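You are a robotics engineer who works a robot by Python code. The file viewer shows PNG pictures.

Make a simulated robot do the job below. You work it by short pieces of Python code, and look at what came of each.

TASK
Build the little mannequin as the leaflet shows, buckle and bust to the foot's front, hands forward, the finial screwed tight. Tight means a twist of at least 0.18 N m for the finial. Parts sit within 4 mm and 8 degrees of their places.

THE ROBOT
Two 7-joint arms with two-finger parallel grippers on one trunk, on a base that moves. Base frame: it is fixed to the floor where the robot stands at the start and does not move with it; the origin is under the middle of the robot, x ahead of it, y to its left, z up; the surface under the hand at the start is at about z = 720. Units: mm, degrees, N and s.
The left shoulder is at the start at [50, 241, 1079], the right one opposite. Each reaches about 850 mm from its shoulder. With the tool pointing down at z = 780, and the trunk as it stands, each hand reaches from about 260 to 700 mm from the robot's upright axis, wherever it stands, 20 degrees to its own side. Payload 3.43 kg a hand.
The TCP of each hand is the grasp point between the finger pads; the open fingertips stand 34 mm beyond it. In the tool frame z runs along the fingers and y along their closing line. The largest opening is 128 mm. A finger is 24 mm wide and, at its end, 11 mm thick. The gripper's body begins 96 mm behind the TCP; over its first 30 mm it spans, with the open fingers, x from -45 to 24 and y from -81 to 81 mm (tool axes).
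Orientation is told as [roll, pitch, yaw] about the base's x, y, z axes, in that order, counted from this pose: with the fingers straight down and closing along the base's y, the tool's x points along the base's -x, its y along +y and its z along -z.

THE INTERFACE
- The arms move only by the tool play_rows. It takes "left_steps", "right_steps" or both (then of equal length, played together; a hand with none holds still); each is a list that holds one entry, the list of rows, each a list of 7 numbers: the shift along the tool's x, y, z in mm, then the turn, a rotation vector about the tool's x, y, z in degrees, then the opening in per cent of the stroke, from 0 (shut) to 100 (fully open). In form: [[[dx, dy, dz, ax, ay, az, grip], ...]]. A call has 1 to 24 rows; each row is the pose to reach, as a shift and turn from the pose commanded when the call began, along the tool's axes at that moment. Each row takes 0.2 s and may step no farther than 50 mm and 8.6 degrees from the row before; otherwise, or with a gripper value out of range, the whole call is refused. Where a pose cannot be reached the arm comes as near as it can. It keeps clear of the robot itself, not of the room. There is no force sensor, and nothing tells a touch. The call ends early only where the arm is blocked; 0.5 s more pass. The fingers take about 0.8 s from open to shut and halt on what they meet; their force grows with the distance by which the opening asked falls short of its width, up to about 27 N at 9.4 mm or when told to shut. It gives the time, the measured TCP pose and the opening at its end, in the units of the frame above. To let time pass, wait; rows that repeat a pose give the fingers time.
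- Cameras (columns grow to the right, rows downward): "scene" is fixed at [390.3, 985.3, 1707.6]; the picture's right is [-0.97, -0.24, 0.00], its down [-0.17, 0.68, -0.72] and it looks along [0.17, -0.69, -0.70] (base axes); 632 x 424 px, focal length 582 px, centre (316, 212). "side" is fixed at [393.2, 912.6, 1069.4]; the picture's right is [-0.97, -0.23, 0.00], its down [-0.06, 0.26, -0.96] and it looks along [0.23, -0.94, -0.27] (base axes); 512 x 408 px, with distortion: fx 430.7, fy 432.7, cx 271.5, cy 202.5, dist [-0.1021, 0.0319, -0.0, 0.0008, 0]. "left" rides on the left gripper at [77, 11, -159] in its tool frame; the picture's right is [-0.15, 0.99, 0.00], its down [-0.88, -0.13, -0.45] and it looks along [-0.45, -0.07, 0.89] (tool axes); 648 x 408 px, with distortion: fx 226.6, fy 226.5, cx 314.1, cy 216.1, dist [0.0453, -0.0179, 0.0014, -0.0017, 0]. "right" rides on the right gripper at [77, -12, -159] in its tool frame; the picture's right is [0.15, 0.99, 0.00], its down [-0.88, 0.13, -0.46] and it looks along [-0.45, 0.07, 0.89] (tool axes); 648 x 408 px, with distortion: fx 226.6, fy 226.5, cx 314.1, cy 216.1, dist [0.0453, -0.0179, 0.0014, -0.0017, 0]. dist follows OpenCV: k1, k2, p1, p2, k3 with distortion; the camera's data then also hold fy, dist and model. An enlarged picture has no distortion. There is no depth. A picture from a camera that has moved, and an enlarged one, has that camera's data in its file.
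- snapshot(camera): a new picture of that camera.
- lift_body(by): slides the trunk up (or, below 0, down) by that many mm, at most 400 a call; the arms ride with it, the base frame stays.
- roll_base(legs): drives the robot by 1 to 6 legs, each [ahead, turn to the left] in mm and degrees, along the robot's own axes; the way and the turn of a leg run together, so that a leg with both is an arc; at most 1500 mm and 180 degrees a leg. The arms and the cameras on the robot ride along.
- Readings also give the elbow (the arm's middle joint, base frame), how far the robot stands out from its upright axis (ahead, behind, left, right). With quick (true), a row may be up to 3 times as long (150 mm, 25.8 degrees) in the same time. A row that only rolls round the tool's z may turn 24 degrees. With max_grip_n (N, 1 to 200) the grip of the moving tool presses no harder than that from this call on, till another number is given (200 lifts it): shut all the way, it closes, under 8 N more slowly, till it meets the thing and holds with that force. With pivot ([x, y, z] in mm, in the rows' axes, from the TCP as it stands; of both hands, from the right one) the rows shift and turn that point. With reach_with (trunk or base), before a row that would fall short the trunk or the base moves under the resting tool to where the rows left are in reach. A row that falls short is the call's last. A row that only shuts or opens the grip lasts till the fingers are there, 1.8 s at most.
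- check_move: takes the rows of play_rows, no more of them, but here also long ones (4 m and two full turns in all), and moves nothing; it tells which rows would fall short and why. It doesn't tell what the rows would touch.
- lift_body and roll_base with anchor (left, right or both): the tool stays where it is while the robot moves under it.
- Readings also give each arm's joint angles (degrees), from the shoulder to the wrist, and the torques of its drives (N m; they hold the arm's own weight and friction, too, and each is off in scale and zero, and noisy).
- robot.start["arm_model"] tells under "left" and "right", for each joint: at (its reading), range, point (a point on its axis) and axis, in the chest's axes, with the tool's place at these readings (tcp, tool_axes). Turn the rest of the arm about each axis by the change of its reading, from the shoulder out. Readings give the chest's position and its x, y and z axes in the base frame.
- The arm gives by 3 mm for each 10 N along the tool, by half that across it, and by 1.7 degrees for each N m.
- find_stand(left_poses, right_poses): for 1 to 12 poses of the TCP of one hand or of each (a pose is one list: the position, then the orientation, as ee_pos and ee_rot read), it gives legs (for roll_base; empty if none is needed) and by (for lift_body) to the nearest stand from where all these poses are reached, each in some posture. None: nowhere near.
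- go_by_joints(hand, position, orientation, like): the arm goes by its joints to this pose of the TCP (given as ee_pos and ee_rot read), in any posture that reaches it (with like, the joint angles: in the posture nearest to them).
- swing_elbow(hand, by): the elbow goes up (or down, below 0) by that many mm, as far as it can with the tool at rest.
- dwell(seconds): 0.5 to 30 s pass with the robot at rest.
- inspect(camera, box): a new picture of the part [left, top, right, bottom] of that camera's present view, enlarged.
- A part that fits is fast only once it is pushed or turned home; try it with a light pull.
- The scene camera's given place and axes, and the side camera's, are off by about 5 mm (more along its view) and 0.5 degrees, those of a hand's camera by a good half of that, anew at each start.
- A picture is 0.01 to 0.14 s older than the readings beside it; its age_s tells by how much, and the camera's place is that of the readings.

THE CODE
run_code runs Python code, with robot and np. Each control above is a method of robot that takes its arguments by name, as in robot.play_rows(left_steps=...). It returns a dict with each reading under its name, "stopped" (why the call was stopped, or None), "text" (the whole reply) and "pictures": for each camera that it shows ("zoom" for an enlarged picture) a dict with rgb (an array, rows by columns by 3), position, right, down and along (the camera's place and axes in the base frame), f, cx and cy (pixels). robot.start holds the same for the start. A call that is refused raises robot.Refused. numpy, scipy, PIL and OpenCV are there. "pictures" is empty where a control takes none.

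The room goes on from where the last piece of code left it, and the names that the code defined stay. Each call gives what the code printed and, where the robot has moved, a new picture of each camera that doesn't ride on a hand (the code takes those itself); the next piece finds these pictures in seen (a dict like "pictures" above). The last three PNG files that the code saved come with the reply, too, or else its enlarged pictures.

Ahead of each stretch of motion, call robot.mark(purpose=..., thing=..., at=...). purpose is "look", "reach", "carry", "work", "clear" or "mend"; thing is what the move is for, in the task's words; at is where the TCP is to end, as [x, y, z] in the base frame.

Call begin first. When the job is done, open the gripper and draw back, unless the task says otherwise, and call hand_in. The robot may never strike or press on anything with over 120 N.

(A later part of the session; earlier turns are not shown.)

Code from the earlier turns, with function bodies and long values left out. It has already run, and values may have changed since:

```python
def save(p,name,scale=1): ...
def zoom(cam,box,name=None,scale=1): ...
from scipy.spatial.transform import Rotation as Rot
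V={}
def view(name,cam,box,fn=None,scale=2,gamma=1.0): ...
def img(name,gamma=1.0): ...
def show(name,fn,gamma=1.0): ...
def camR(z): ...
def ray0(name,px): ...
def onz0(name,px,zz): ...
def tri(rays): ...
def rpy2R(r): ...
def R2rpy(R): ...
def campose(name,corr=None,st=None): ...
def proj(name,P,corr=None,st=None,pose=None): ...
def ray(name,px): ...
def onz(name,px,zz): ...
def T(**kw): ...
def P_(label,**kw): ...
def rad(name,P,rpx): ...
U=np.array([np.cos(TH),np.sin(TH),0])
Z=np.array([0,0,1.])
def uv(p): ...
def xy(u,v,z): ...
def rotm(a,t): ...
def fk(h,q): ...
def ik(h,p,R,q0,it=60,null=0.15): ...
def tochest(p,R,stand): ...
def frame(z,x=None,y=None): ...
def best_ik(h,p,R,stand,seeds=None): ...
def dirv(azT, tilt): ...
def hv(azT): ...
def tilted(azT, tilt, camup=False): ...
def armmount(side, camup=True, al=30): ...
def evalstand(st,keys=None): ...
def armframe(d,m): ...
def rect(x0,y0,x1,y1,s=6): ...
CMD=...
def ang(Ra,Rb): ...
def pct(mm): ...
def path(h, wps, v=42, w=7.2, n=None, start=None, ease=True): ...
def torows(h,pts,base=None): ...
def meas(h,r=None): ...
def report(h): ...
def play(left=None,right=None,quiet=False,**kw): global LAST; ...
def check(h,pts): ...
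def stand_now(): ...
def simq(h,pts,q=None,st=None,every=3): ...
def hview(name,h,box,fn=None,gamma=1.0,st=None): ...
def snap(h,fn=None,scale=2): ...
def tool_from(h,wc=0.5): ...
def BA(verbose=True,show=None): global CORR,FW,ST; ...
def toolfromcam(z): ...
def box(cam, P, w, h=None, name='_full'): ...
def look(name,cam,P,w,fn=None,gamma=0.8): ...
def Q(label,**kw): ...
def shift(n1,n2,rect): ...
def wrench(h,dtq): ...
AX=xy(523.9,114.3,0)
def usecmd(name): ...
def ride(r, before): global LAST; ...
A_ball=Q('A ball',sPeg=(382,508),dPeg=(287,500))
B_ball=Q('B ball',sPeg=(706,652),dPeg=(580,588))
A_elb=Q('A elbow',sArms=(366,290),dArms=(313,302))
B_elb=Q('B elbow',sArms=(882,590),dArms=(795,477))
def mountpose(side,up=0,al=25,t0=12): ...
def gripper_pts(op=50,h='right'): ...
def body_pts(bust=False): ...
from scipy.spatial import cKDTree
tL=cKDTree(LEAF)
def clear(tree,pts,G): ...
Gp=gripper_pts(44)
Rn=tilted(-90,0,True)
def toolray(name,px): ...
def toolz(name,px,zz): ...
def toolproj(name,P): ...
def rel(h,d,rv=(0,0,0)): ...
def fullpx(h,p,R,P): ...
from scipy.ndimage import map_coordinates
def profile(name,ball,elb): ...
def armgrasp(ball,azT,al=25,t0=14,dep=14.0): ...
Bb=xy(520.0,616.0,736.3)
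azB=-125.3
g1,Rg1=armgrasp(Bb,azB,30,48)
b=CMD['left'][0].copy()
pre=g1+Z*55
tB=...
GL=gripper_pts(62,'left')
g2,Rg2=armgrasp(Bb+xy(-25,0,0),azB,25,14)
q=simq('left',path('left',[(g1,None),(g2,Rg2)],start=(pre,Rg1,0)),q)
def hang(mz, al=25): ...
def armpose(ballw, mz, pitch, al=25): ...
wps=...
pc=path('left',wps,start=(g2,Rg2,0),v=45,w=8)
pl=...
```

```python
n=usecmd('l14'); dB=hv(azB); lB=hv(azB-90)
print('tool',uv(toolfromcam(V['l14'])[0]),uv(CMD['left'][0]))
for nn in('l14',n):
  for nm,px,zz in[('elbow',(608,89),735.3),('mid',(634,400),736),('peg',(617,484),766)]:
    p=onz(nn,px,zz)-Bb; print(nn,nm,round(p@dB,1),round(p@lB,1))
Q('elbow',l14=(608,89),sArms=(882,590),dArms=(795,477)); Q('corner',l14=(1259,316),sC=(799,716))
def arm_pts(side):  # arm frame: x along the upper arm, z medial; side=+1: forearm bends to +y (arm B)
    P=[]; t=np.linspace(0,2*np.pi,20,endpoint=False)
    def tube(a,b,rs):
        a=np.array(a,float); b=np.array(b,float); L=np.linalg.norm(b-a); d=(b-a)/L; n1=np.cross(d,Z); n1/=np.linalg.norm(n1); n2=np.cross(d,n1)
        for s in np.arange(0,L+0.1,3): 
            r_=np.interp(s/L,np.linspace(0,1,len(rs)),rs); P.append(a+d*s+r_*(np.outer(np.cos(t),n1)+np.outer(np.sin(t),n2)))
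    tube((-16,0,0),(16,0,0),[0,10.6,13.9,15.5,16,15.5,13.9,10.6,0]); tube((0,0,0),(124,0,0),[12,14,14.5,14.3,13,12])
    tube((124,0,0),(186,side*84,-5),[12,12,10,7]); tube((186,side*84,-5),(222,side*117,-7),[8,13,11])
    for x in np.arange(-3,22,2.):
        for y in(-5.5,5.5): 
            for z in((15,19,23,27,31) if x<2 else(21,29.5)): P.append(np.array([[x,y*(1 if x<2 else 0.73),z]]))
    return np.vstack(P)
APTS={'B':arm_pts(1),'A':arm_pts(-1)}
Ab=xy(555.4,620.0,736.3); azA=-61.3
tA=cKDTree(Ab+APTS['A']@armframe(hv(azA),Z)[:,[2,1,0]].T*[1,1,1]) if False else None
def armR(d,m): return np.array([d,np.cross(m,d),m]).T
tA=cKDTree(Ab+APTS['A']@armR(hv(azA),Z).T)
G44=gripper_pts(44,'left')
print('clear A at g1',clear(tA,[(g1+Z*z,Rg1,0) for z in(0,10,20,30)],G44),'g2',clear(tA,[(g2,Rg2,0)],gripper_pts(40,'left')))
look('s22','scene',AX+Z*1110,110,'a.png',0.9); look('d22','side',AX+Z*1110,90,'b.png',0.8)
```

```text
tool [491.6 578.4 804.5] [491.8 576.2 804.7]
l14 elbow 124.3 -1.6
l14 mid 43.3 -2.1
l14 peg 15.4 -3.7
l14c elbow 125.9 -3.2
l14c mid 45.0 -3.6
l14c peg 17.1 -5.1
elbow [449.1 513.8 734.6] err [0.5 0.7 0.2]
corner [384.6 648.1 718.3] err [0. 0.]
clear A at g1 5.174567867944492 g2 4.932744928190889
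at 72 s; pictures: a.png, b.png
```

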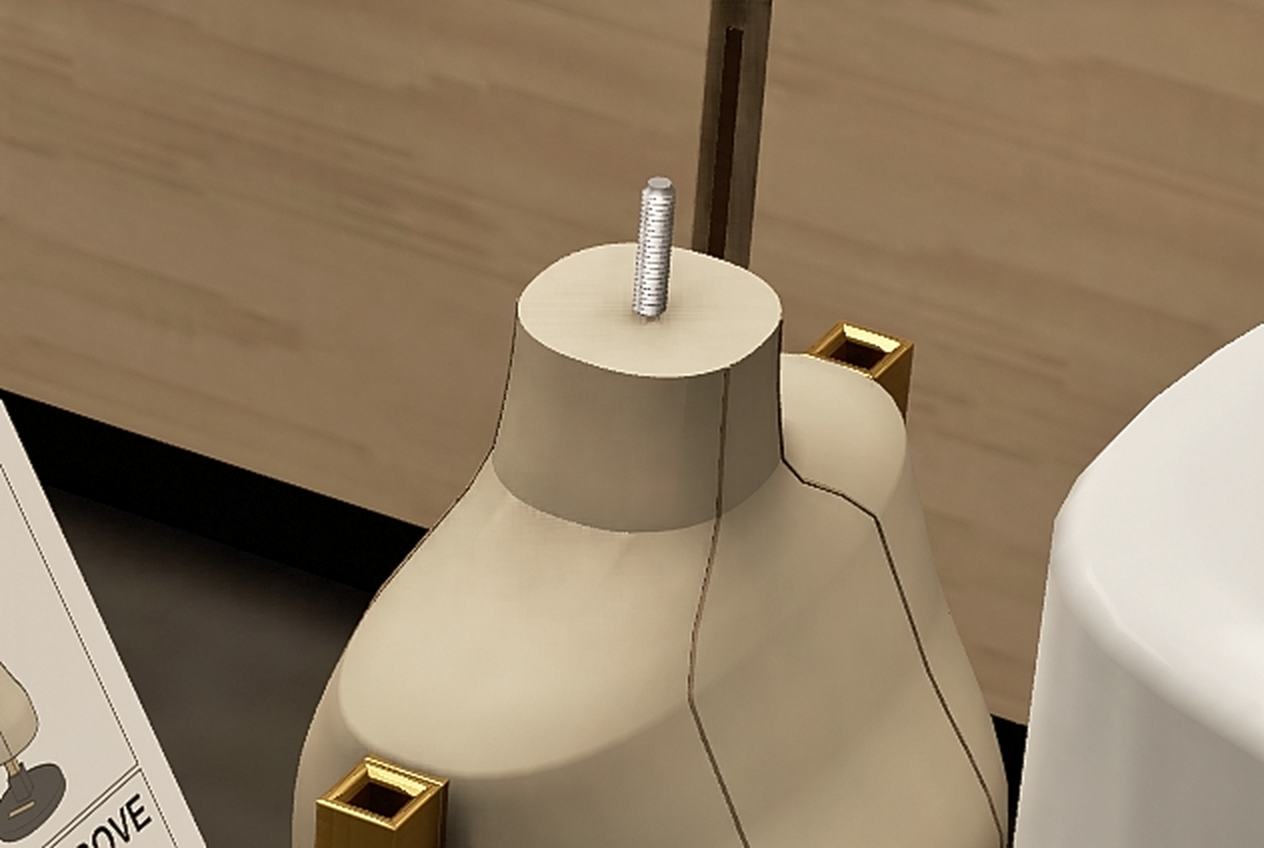

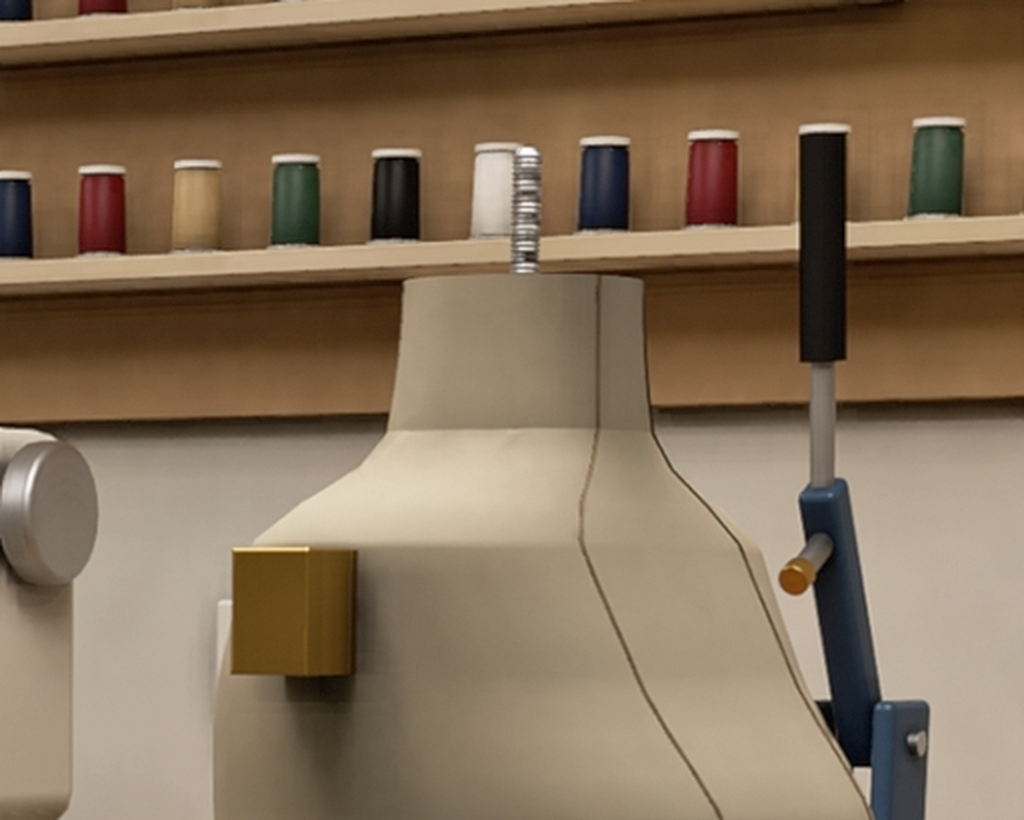

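```python
SR=np.mean([Q('sR',s22=a,r10=b) for a,b in[((846,321),(136,370)),((914,343),(164,328))]],0)
SL=np.mean([Q('sL',s22=a,r10=b,d22=c) for a,b,c in[((316,802),(1008,415),(233,548)),((393,830),(1076,372),(308,548))]],0)
STUD=Q('stud',s22=(659,183),r10=(693,662),d22=(527,147))
Bc=Bb-3.5*lB+1.5*dB
g1,Rg1=armgrasp(Bc,azB,30,53)
print(clear(tA,[(g1+xy(0,2.5,0)+Z*z,Rg1,0) for z in(0,10,20,30)],gripper_pts(42,'left')))
robot.mark(purpose='reach',thing='first arm',at=g1.tolist())
pl=path('left',[(g1+Z*22,None,pct(43)),(g1,None,pct(42))],n=5)+[(g1,Rg1,0.)]
play(left=pl)
sh=xy(-28,0,0)
g2,Rg2=armgrasp(Bc+sh,azB,25,14)
robot.mark(purpose='carry',thing='first arm (draw it clear of the other, to make room for a grip at its shoulder)',at=(g1+sh).tolist())
pl=path('left',[(g1+sh*0.3+Z*3,None),(g1+sh*0.75+Z*3,None),(g1+sh,None)],n=4)+[(g1+sh,Rg1,pct(41))]
play(left=pl)
robot.mark(purpose='reach',thing='first arm',at=g2.tolist())
play(left=path('left',[(g2,Rg2)],n=4))
hview('l15','left',[215,110,425,290],'a.png',0.9); look('d23','side',xy(490,600,745),130,'b.png',0.8)
```

```text
sR [ 529.2   17.1 1083.7] err [0.7 0.7]
sR [ 514.4   17.9 1083.7] err [0.5 0.5]
sL [ 529.7  211.7 1083.5] err [0.7 0.4 0.8]
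sL [ 514.2  211.9 1083.4] err [0.8 0.4 0.8]
stud [ 521.5  114.8 1157.9] err [0.8 0.5 0.6]
6.863032532613276
left uv [490.1 570.6 749.2] meas-cmd(uvz) [-0.8  1.8 -0.5] rot [-0.16, 0.3, -0.16] open 27.0 q [54.3, 63.5, -118.3, 64.7, -18.2, 74.0, -152.1] tq [8.22, 6.43, 2.48, -1.05, 0.36, 0.82, -0.01] elbow [678.7, 562.1, 1126.2]
clock 74.7 chest [244.8, 243.9, 1223.6]
left uv [461.7 570.7 750.4] meas-cmd(uvz) [-1.2  1.9  0.7] rot [-0.11, 0.2, 0.13] open 40.8 q [53.4, 67.3, -118.5, 71.6, -19.7, 69.7, -152.5] tq [7.39, 6.18, 2.79, -1.04, 0.35, 0.93, -0.02] elbow [671.0, 578.9, 1136.3]
clock 76.2 chest [244.8, 243.9, 1223.7]
left uv [482.  599.9 748.3] meas-cmd(uvz) [-1.4  2.   0.8] rot [0.13, 0.01, -0.08] open 40.8 q [48.3, 61.2, -116.2, 54.2, -14.6, 84.0, -158.0] tq [7.4, 7.2, 2.47, -1.4, 0.28, 0.87, -0.02] elbow [670.8, 557.7, 1105.7]
clock 77.3 chest [244.8, 243.9, 1223.7]
at 77 s; pictures: scene, side, a.png, b.png
```

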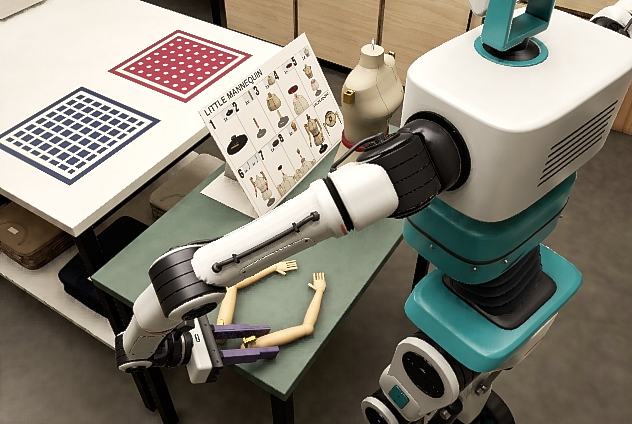

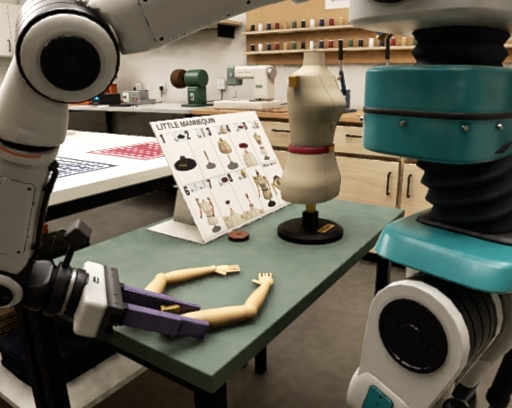

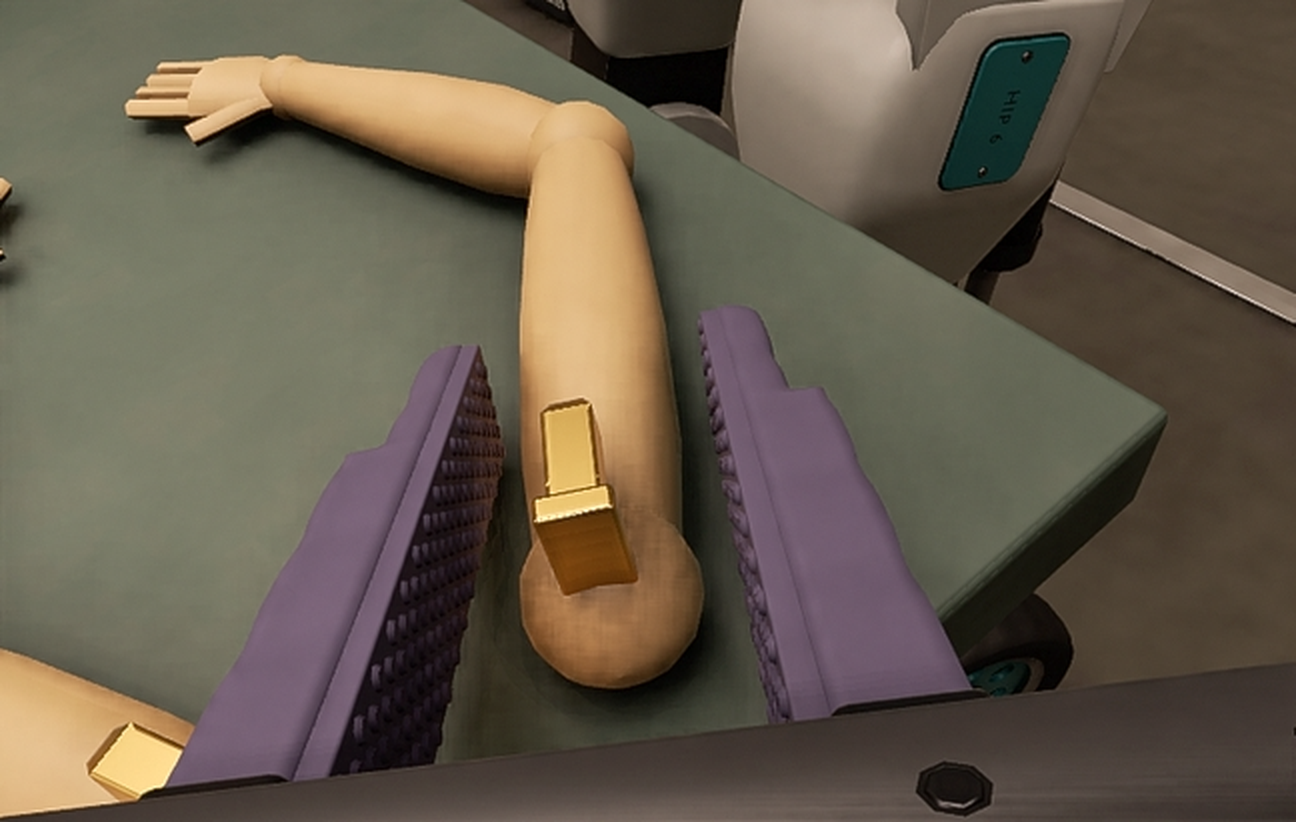

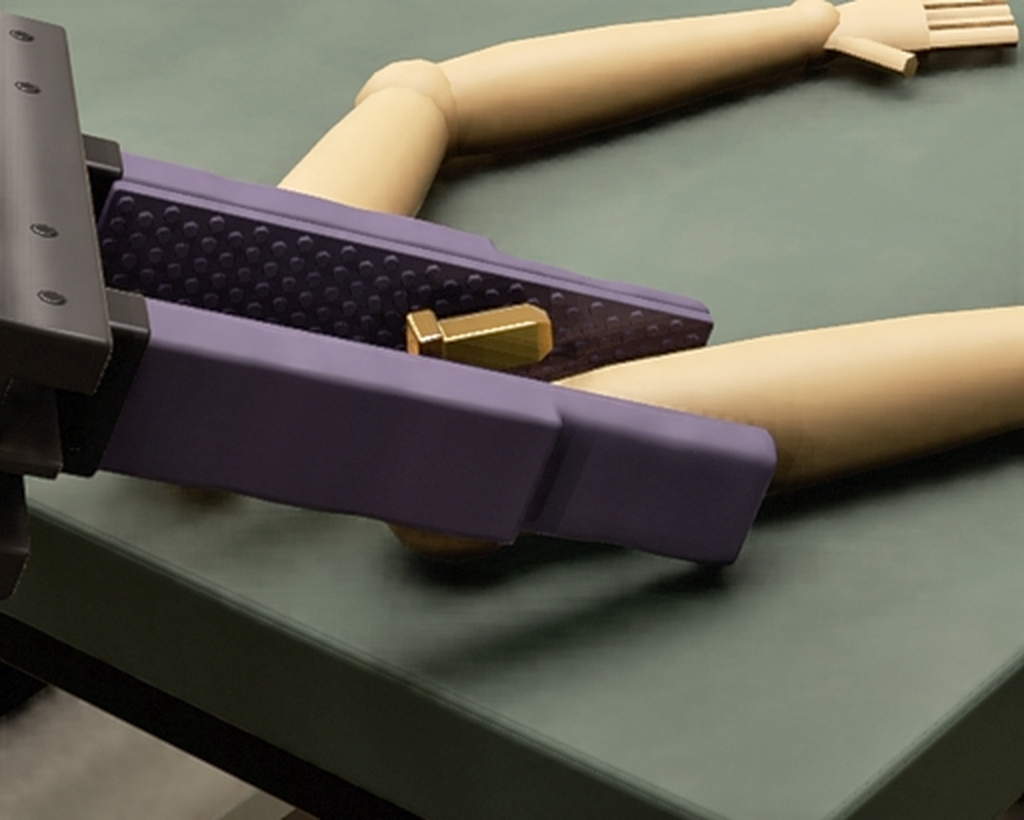

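```python
n=usecmd('l15'); ball=onz(n,(612,598),735.3); el=onz(n,(581,150),734.2)
print('ball vs plan',(ball-(Bc+sh))@dB,(ball-(Bc+sh))@lB,'elbow lat',(el-(Bc+sh))@lB)
g3=g2-Z*1.0+lB*float(np.clip((ball-(Bc+sh))@lB,-2,2))+dB*float(np.clip((ball-(Bc+sh))@dB,-3,3)-1.5)
play(left=[(g3,Rg2,pct(41)),(g3,Rg2,0.)])
hview('l16','left',[255,175,385,270],'a.png',0.9); hview('l16w','left',[215,110,425,290],'b.png',0.9); look('s24','scene',xy(470,570,745),100,'c.png',0.9); look('d24','side',xy(490,600,745),130)
```

```text
ball vs plan -1.1890801893008762 -0.28383037472844225 elbow lat 0.15232451540217085
left uv [484.1 601.7 746.6] meas-cmd(uvz) [-1.1  1.8  0.1] rot [0.13, 0.01, -0.18] open 27.7 q [47.9, 60.7, -116.1, 52.9, -14.4, 84.8, -158.3] tq [7.25, 7.53, 2.18, -1.85, 0.33, 0.9, -0.02] elbow [670.9, 557.8, 1104.6]
clock 78.2 chest [244.8, 243.9, 1223.6]
at 78 s; pictures: scene, side, a.png, b.png, c.png
```

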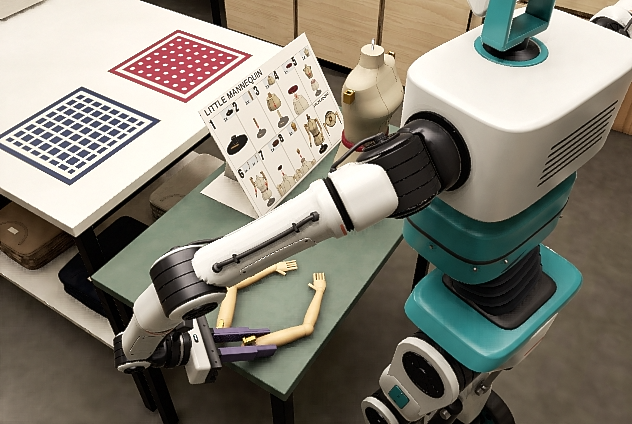

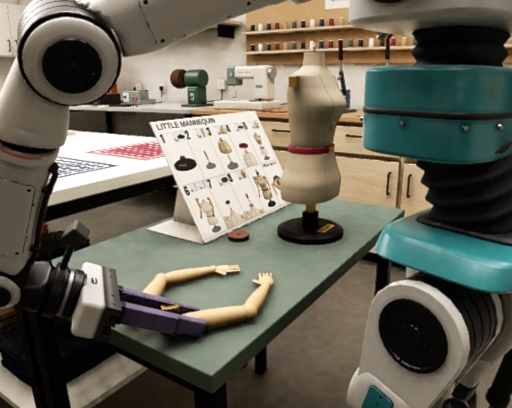

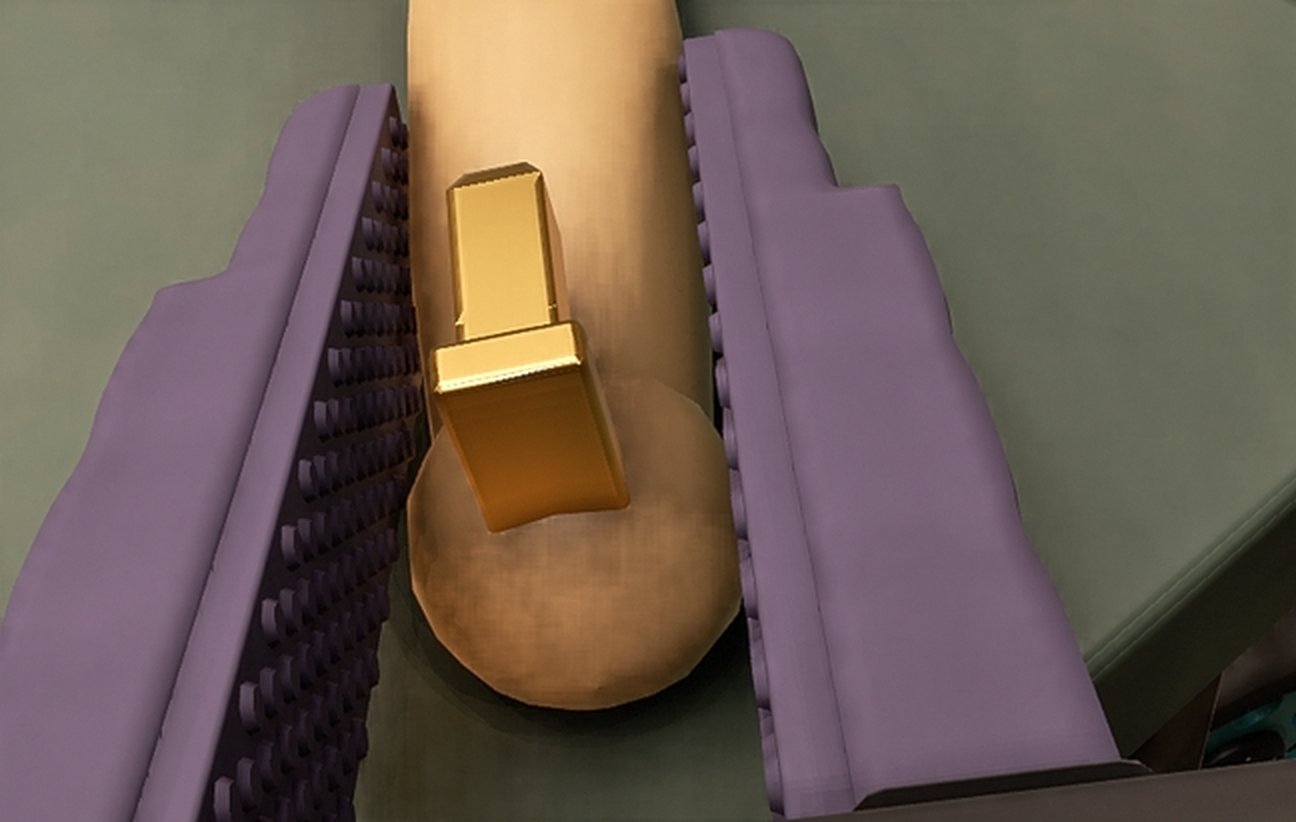

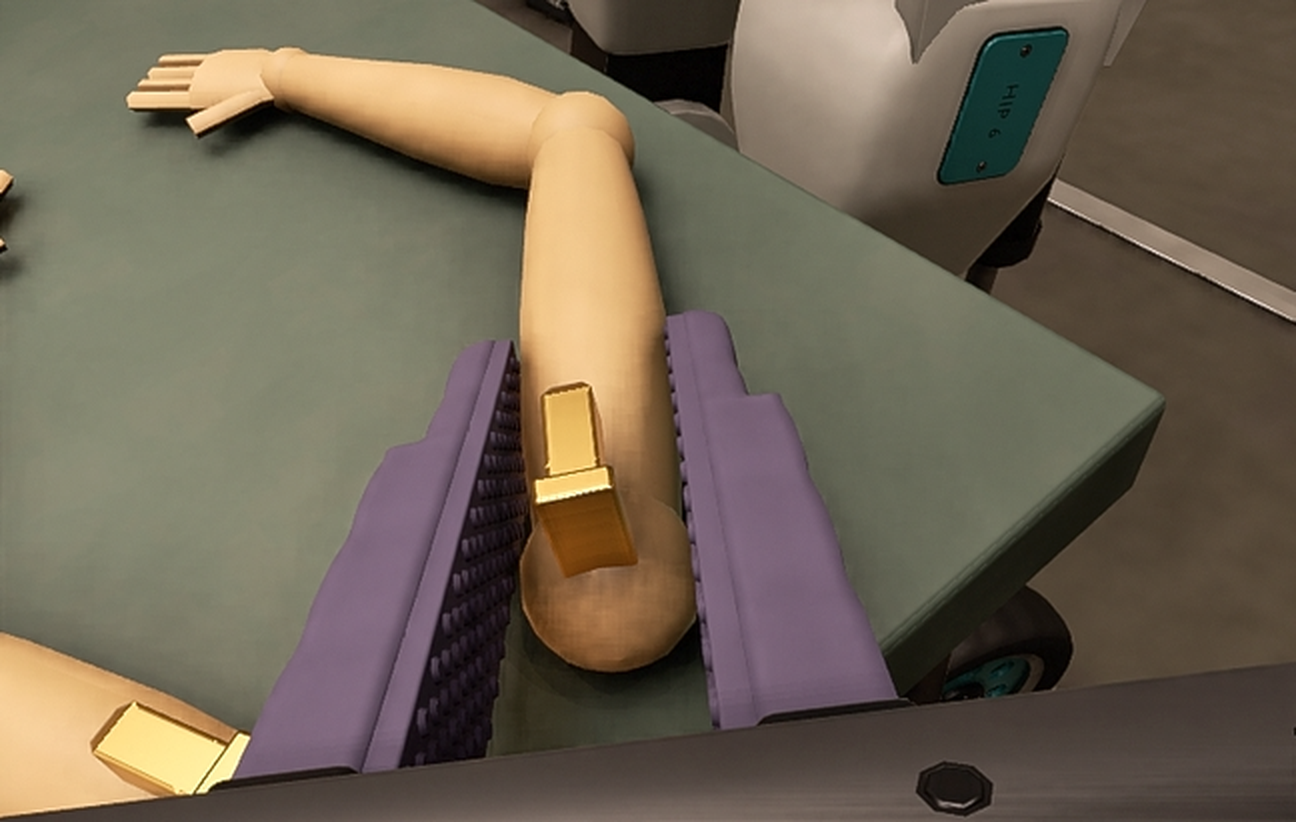

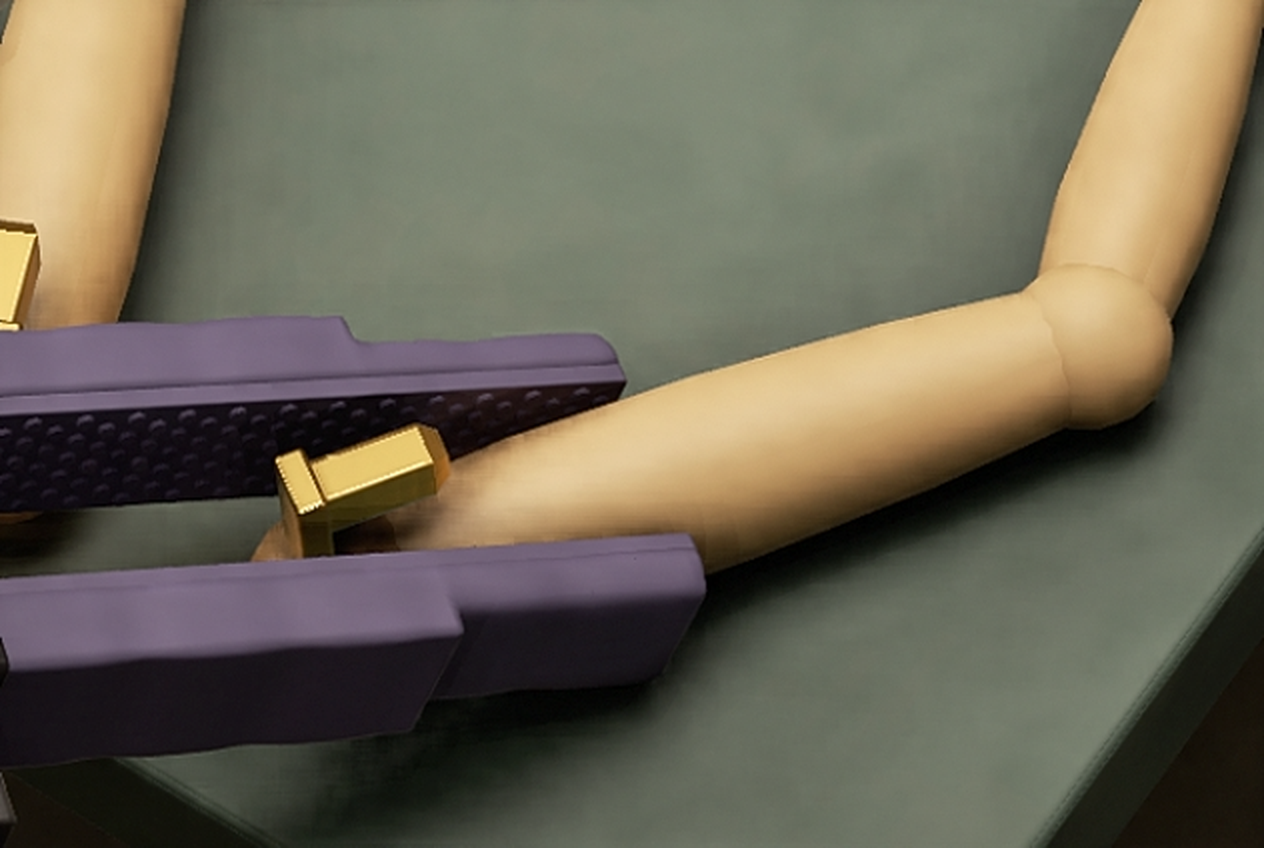

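```python
pe=[Q('pegend',l16=a,s24=b) for a,b in[((447,187),(419,424)),((543,171),(434,463))]]
pf=[Q('plate',l16=a,s24=b) for a,b in[((436,392),(275,459)),((582,361),(298,514)),((577,320),(329,502)),((431,349),(301,449))]]
el=Q('elbow',l16w=(583,143),s24=(1092,347))
ball=onz('l16',(578,541),735.6); print('ball',uv(ball))
tp,tR=toolfromcam(V['l16']); print(uv(tp))
def inhand(ball,el,pe,tp,tR,roll):
    d=(el-ball); d/=np.linalg.norm(d); m=Z-d*(Z@d); m/=np.linalg.norm(m); m=Rot.from_rotvec(np.radians(roll)*d).apply(m)
    Ra=armR(d,m); pt=np.mean(pe,0)-4*m+3*d   # centre of the peg's tip
    print('peg tip in arm frame',Ra.T@(pt-ball))
    return dict(R=tR.T@Ra,ball=tR.T@(ball-tp),tip=tR.T@(pt-tp))
HB=inhand(ball,el,pe,tp,tR,-3.7); print(HB)
print('plate in arm frame',[(tR@HB['R']).T@(p-ball) for p in pf])
def armpose2(H,tipw,mz,pitch):
    d=hv(mz)*np.cos(np.radians(pitch))-Z*np.sin(np.radians(pitch)); m=hv(mz)*np.sin(np.radians(pitch))+Z*np.cos(np.radians(pitch))
    R=armR(d,m)@H['R'].T; return tipw-R@H['tip'],R
SRc=xy(522.0,25.6,1083.7); SLc=xy(521.9,203.9,1083.5)
OFFL=xy(-1.2,1.8,0.2)
hovR=SRc+Z*9-OFFL
p0,Rs=CMD['left']
wps=[(p0+Z*45,Rs),armpose2(HB,xy(540,540,960),-100,30),armpose2(HB,xy(600,470,1090),-45,70),armpose2(HB,xy(590,400,1140),15,88),armpose2(HB,xy(500,290,1165),65,90),armpose2(HB,xy(440,150,1170),88,90),armpose2(HB,xy(455,30,1150),90,90),armpose2(HB,hovR+xy(-12,-8,14),90,90),armpose2(HB,hovR,90,90)]
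pc=path('left',wps,v=45,w=8.3); print(len(pc)); simq('left',pc,every=3)
held=HB['ball']+APTS['B'][::3]@HB['R'].T
x,y,hd,zc=stand_now(); g=np.stack(np.meshgrid(np.linspace(-150,160,20),np.linspace(-190,190,24),np.linspace(780,1550,40)),-1).reshape(-1,3)
tR_=cKDTree(g@Rot.from_euler('z',hd,degrees=True).as_matrix().T+[x,y,0])
tRH=cKDTree(CMD['right'][0]+Gp@CMD['right'][1].T)
G28=gripper_pts(28,'left')
for i,p in enumerate(pc): print(i,'arm:body %.0f leaf %.0f robot %.0f A %.0f minz %.0f | grip:body %.0f right %.0f robot %.0f'%(clear(tB,[p],held),clear(tL,[p],held),clear(tR_,[p],held),clear(tA,[p],held),(p[0]+held@p[1].T)[:,2].min(),clear(tB,[p],G28[::2]),clear(tRH,[p],G28[::3]),clear(tR_,[p],G28[::3]))) if i%2==0 or i>len(pc)-8 else None
fin_=(pc[-1][0]-Z*29,pc[-1][1],0); print('seated: grip-body',clear(tB,[fin_],G28),'open',clear(tB,[fin_],gripper_pts(46,'left')))
```

```text
pegend [488.9 597.4 764.4] err [0.9 0.9]
pegend [482.5 602.  764.8] err [0.8 0.8]
plate [502.4 615.  766.6] err [0.9 0.9]
plate [493.3 621.  767.2] err [1. 1.]
plate [490.8 616.9 766.4] err [0.7 0.7]
plate [500.3 611.5 766.5] err [0.9 0.9]
elbow [421.6 514.1 735. ] err [1. 1.]
ball [494.  613.2 735.6]
[483.8 599.  746.1]
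peg tip in arm frame [18.7 -0.6 25.1]
{'R': array([[ 0.4, -0.1,  0.9],
       [ 0. , -1. , -0.1],
       [ 0.9,  0. , -0.4]]), 'ball': array([-16.9,  -0.2, -11.4]), 'tip': array([13.7, -0.8, -4.9])}
plate in arm frame [array([-6.6,  3.7, 31.3]), array([-6. , -7.3, 31.2]), array([-1.2, -6.7, 30.5]), array([-2.4,  4. , 31.2])]
38
0 [  49.   65. -112.   58.  -18.   84. -155.] err 0.0 margin 17
3 [  68.   92. -108.   98.  -38.   66. -122.] err 0.0 margin 39
6 [ 77. 102. -92. 123. -65.  60. -73.] err 0.0 margin 21
9 [ 82.  92. -78. 129. -78.  77. -25.] err 0.0 margin 15
12 [ 92.  73. -76. 124. -80.  99.  10.] err 0.0 margin 16
15 [111.  58. -96. 112. -71. 104.  34.] err 0.0 margin 11
18 [ 119.   51. -105.  102.  -58.  102.   53.] err 0.0 margin 13
21 [ 119.   47. -105.   96.  -49.  101.   76.] err 0.0 margin 14
24 [ 118.   48. -100.  103.  -46.   92.  106.] err 0.0 margin 23
27 [ 124.   45. -101.  114.  -46.   75.  140.] err 0.0 margin 30
30 [ 149.   19. -120.  114.  -28.   46.  159.] err 0.0 margin 13
33 [ 152.   -9. -125.   92.   -9.   42.  158.] err 0.0 margin 14
36 [ 134.  -15. -129.   75.  -17.   43.  156.] err 0.0 margin 8
37 [ 133.  -14. -130.   76.  -18.   42.  156.] err 0.0 margin 9
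0 arm:body 191 leaf 227 robot 75 A 32 minz 730 | grip:body 367 right 765 robot 162
2 arm:body 169 leaf 199 robot 88 A 64 minz 774 | grip:body 355 right 726 robot 160
4 arm:body 157 leaf 144 robot 127 A 64 minz 803 | grip:body 335 right 673 robot 165
6 arm:body 187 leaf 109 robot 166 A 103 minz 824 | grip:body 328 right 606 robot 175
8 arm:body 232 leaf 105 robot 193 A 129 minz 835 | grip:body 295 right 554 robot 153
10 arm:body 263 leaf 130 robot 209 A 142 minz 848 | grip:body 263 right 511 robot 147
12 arm:body 262 leaf 172 robot 210 A 149 minz 864 | grip:body 243 right 480 robot 145
14 arm:body 256 leaf 213 robot 210 A 158 minz 882 | grip:body 211 right 454 robot 164
16 arm:body 238 leaf 230 robot 208 A 156 minz 894 | grip:body 204 right 441 robot 196
18 arm:body 217 leaf 241 robot 203 A 158 minz 906 | grip:body 205 right 428 robot 209
20 arm:body 192 leaf 250 robot 200 A 173 minz 919 | grip:body 181 right 416 robot 202
22 arm:body 163 leaf 259 robot 160 A 200 minz 933 | grip:body 152 right 405 robot 191
24 arm:body 126 leaf 275 robot 105 A 221 minz 943 | grip:body 120 right 387 robot 165
26 arm:body 83 leaf 304 robot 71 A 248 minz 952 | grip:body 88 right 355 robot 128
28 arm:body 40 leaf 335 robot 51 A 293 minz 958 | grip:body 62 right 300 robot 101
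30 arm:body 24 leaf 366 robot 43 A 361 minz 961 | grip:body 46 right 216 robot 80
31 arm:body 24 leaf 373 robot 52 A 397 minz 961 | grip:body 39 right 170 robot 76
32 arm:body 21 leaf 369 robot 67 A 423 minz 959 | grip:body 39 right 128 robot 90
33 arm:body 28 leaf 361 robot 89 A 448 minz 952 | grip:body 51 right 90 robot 107
34 arm:body 44 leaf 344 robot 123 A 467 minz 938 | grip:body 45 right 66 robot 128
35 arm:body 22 leaf 301 robot 156 A 452 minz 913 | grip:body 22 right 81 robot 164
36 arm:body 10 leaf 272 robot 173 A 433 minz 893 | grip:body 10 right 95 robot 185
37 arm:body 6 leaf 261 robot 176 A 422 minz 884 | grip:body 6 right 103 robot 190
seated: grip-body 4.734506287665129 open 10.019726840996379
at 78 s; pictures: none, as the robot has not moved
```

```python
check('left',pc)
```

```text
left hand would fall short: row 14, 15, 19 (row 14: joint 6, 7 at its end (1 is at the shoulder); short by 4.0 mm and 30.0 degrees; another posture of the arm reaches the last pose; with reach_with the robot looks for a place from which the rows are in reach)
at 78 s; pictures: scene, side
```

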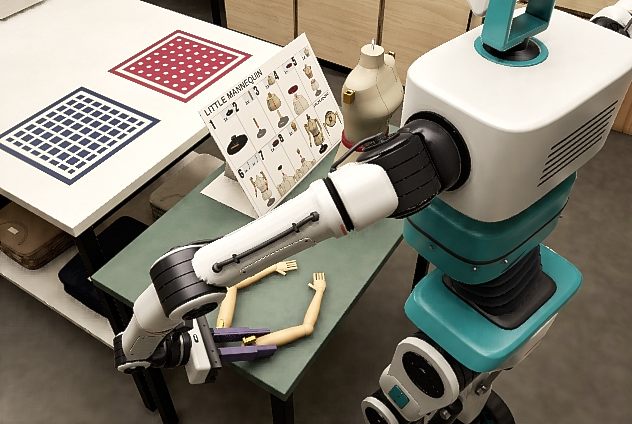

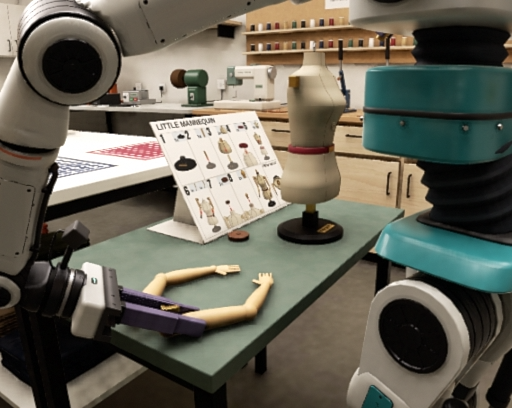

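```python
def torows(h,pts,base=None):
    p0,Rb=base or CMD[h]; out=[]; prev=np.zeros(3)
    for p,R,g in pts:
        rv=np.degrees(Rot.from_matrix(Rb.T@R).as_rotvec()); n=np.linalg.norm(rv)
        if n>1e-6:
            alt=rv*(1-360/n)
            if np.linalg.norm(alt-prev)<np.linalg.norm(rv-prev): rv=alt
        prev=rv; out.append([*map(float,Rb.T@(p-p0)),*map(float,rv),float(g)])
    return out
print([round(np.linalg.norm(r[3:6])) for r in torows('left',pc)])
check('left',pc)
```

```text
[0, 2, 10, 19, 27, 35, 42, 49, 57, 64, 72, 80, 88, 95, 103, 109, 115, 121, 127, 134, 140, 147, 153, 159, 165, 170, 176, 182, 188, 192, 197, 201, 202, 202, 203, 203, 203, 203]
every row is in reach
at 78 s; pictures: scene, side
```

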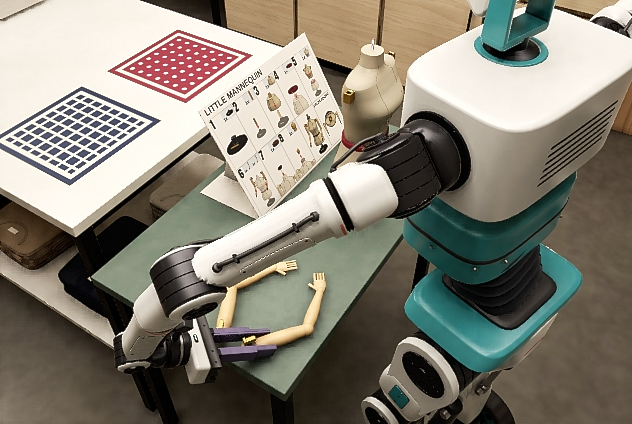

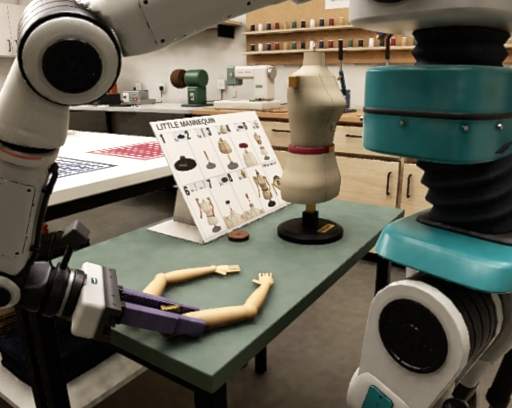

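```python
robot.mark(purpose='carry',thing='first arm',at=(pc[-1][0]-Z*29).tolist())
play(left=path('left',[(p0+Z*35,Rs)],n=3))
hview('l17','left',[215,110,425,290],'a.png',0.9)
s1=shift('l16w','l17',(530,380,620,520)); s2=shift('l16w','l17',(120,40,320,140)); print(s1,s2)
if max(abs(s1[0]),abs(s1[1]))<4 and max(abs(s2[0]),abs(s2[1]))<10:
    p2=path('left',wps[1:5],v=46,w=8.4); print(len(p2))
    if len(p2)>24: p2=path('left',wps[1:4]+[armpose2(HB,xy(525,325,1160),50,90)],v=46,w=8.4); print(len(p2))
    play(left=p2)
    hview('l18','left',[215,110,425,290],'a.png',0.9); print(shift('l16w','l18',(530,380,620,520)),shift('l16w','l18',(120,40,320,140)))
```

```text
left uv [484.5 601.8 781.2] meas-cmd(uvz) [-0.7  1.9 -0.3] rot [-0.13, -0.01, 0.08] open 27.9 q [54.3, 66.7, -118.3, 61.9, -16.7, 83.3, -155.1] tq [7.3, 6.46, 2.8, -1.61, 0.55, 1.21, -0.04] elbow [671.8, 574.8, 1136.8]
clock 79.3 chest [244.7, 246.2, 1225.2]
[-0.24, -0.01, 0.99] [0.32, -0.07, 0.91]
28
26
left uv [ 515.2  315.1 1159.2] meas-cmd(uvz) [-0.4  1.2 -2.1] rot [-0.34, 0.17, -0.15] open 27.9 q [116.8, 47.1, -94.5, 110.9, -47.1, 82.8, 127.5] tq [10.91, -0.58, 6.23, -3.39, 0.39, -0.4, 0.02] elbow [715.4, 468.2, 1329.3]
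clock 85.4 chest [244.0, 245.7, 1226.6]
[379.78, 206.07, 0.61] [950.13, 558.77, 0.67]
at 85 s; pictures: scene, side, a.png
```

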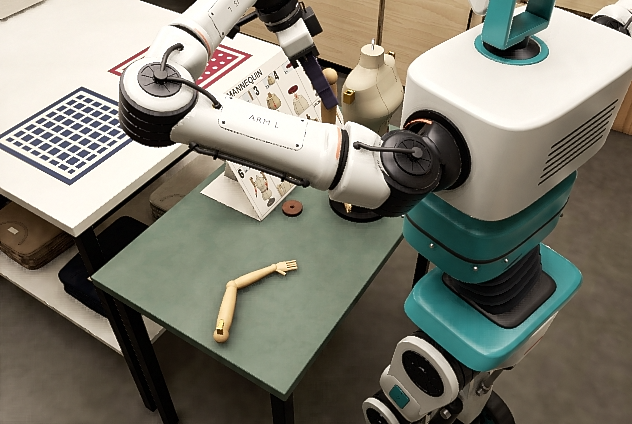

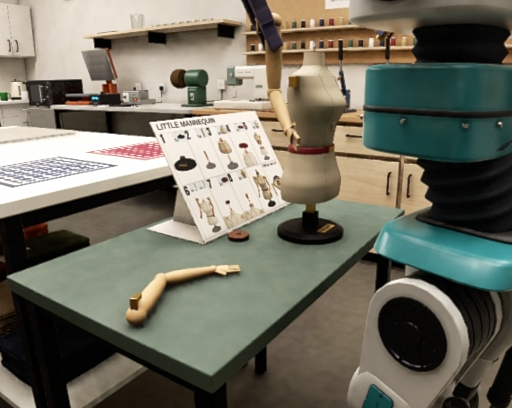

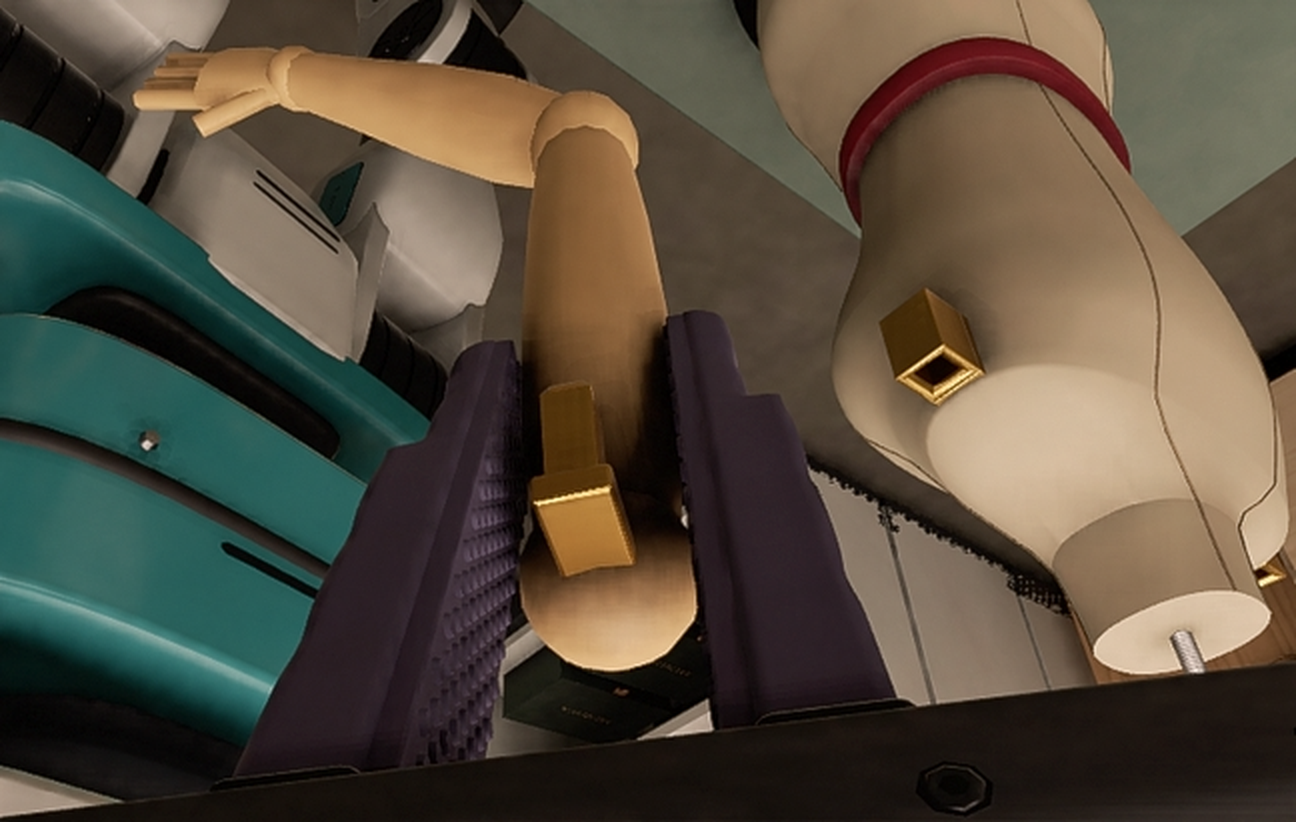

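```python
p3=path('left',[armpose2(HB,xy(480,250,1166),76,90)]+wps[5:],v=38,w=8.0); print(len(p3))
print([round(clear(tB,[p],held)) for p in p3],[round(clear(tR_,[p],held)) for p in p3],[round(clear(tB,[p],G28[::2])) for p in p3])
r=robot.check_move(left_steps=[torows('left',p3)]); print(r['text'])
if 'every row is in reach' in r['text']:
    play(left=p3)
    hview('l19','left',[245,160,385,270],'a.png',0.8); look('r11','right',SRc+Z*15,90,'b.png',0.8); look('d25','side',SRc+Z*0,170,'c.png',0.8)
```

```text
14
[74, 58, 40, 32, 23, 22, 24, 22, 24, 36, 38, 19, 10, 6] [65, 60, 55, 52, 48, 46, 52, 65, 81, 105, 135, 161, 173, 176] [81, 71, 62, 54, 54, 42, 38, 37, 47, 52, 35, 19, 8, 6]
every row is in reach
left uv [ 520.8   10.4 1093.1] meas-cmd(uvz) [-2.3  1.1 -0.7] rot [-0.17, -0.19, -0.1] open 27.9 q [130.0, -11.5, -124.7, 77.3, -28.2, 43.2, 161.9] tq [13.19, 6.07, 4.16, -6.11, 0.06, -0.44, 0.01] elbow [572.1, 214.5, 1408.9]
clock 88.5 chest [244.6, 244.9, 1224.9]
at 89 s; pictures: scene, side, a.png, b.png, c.png
```

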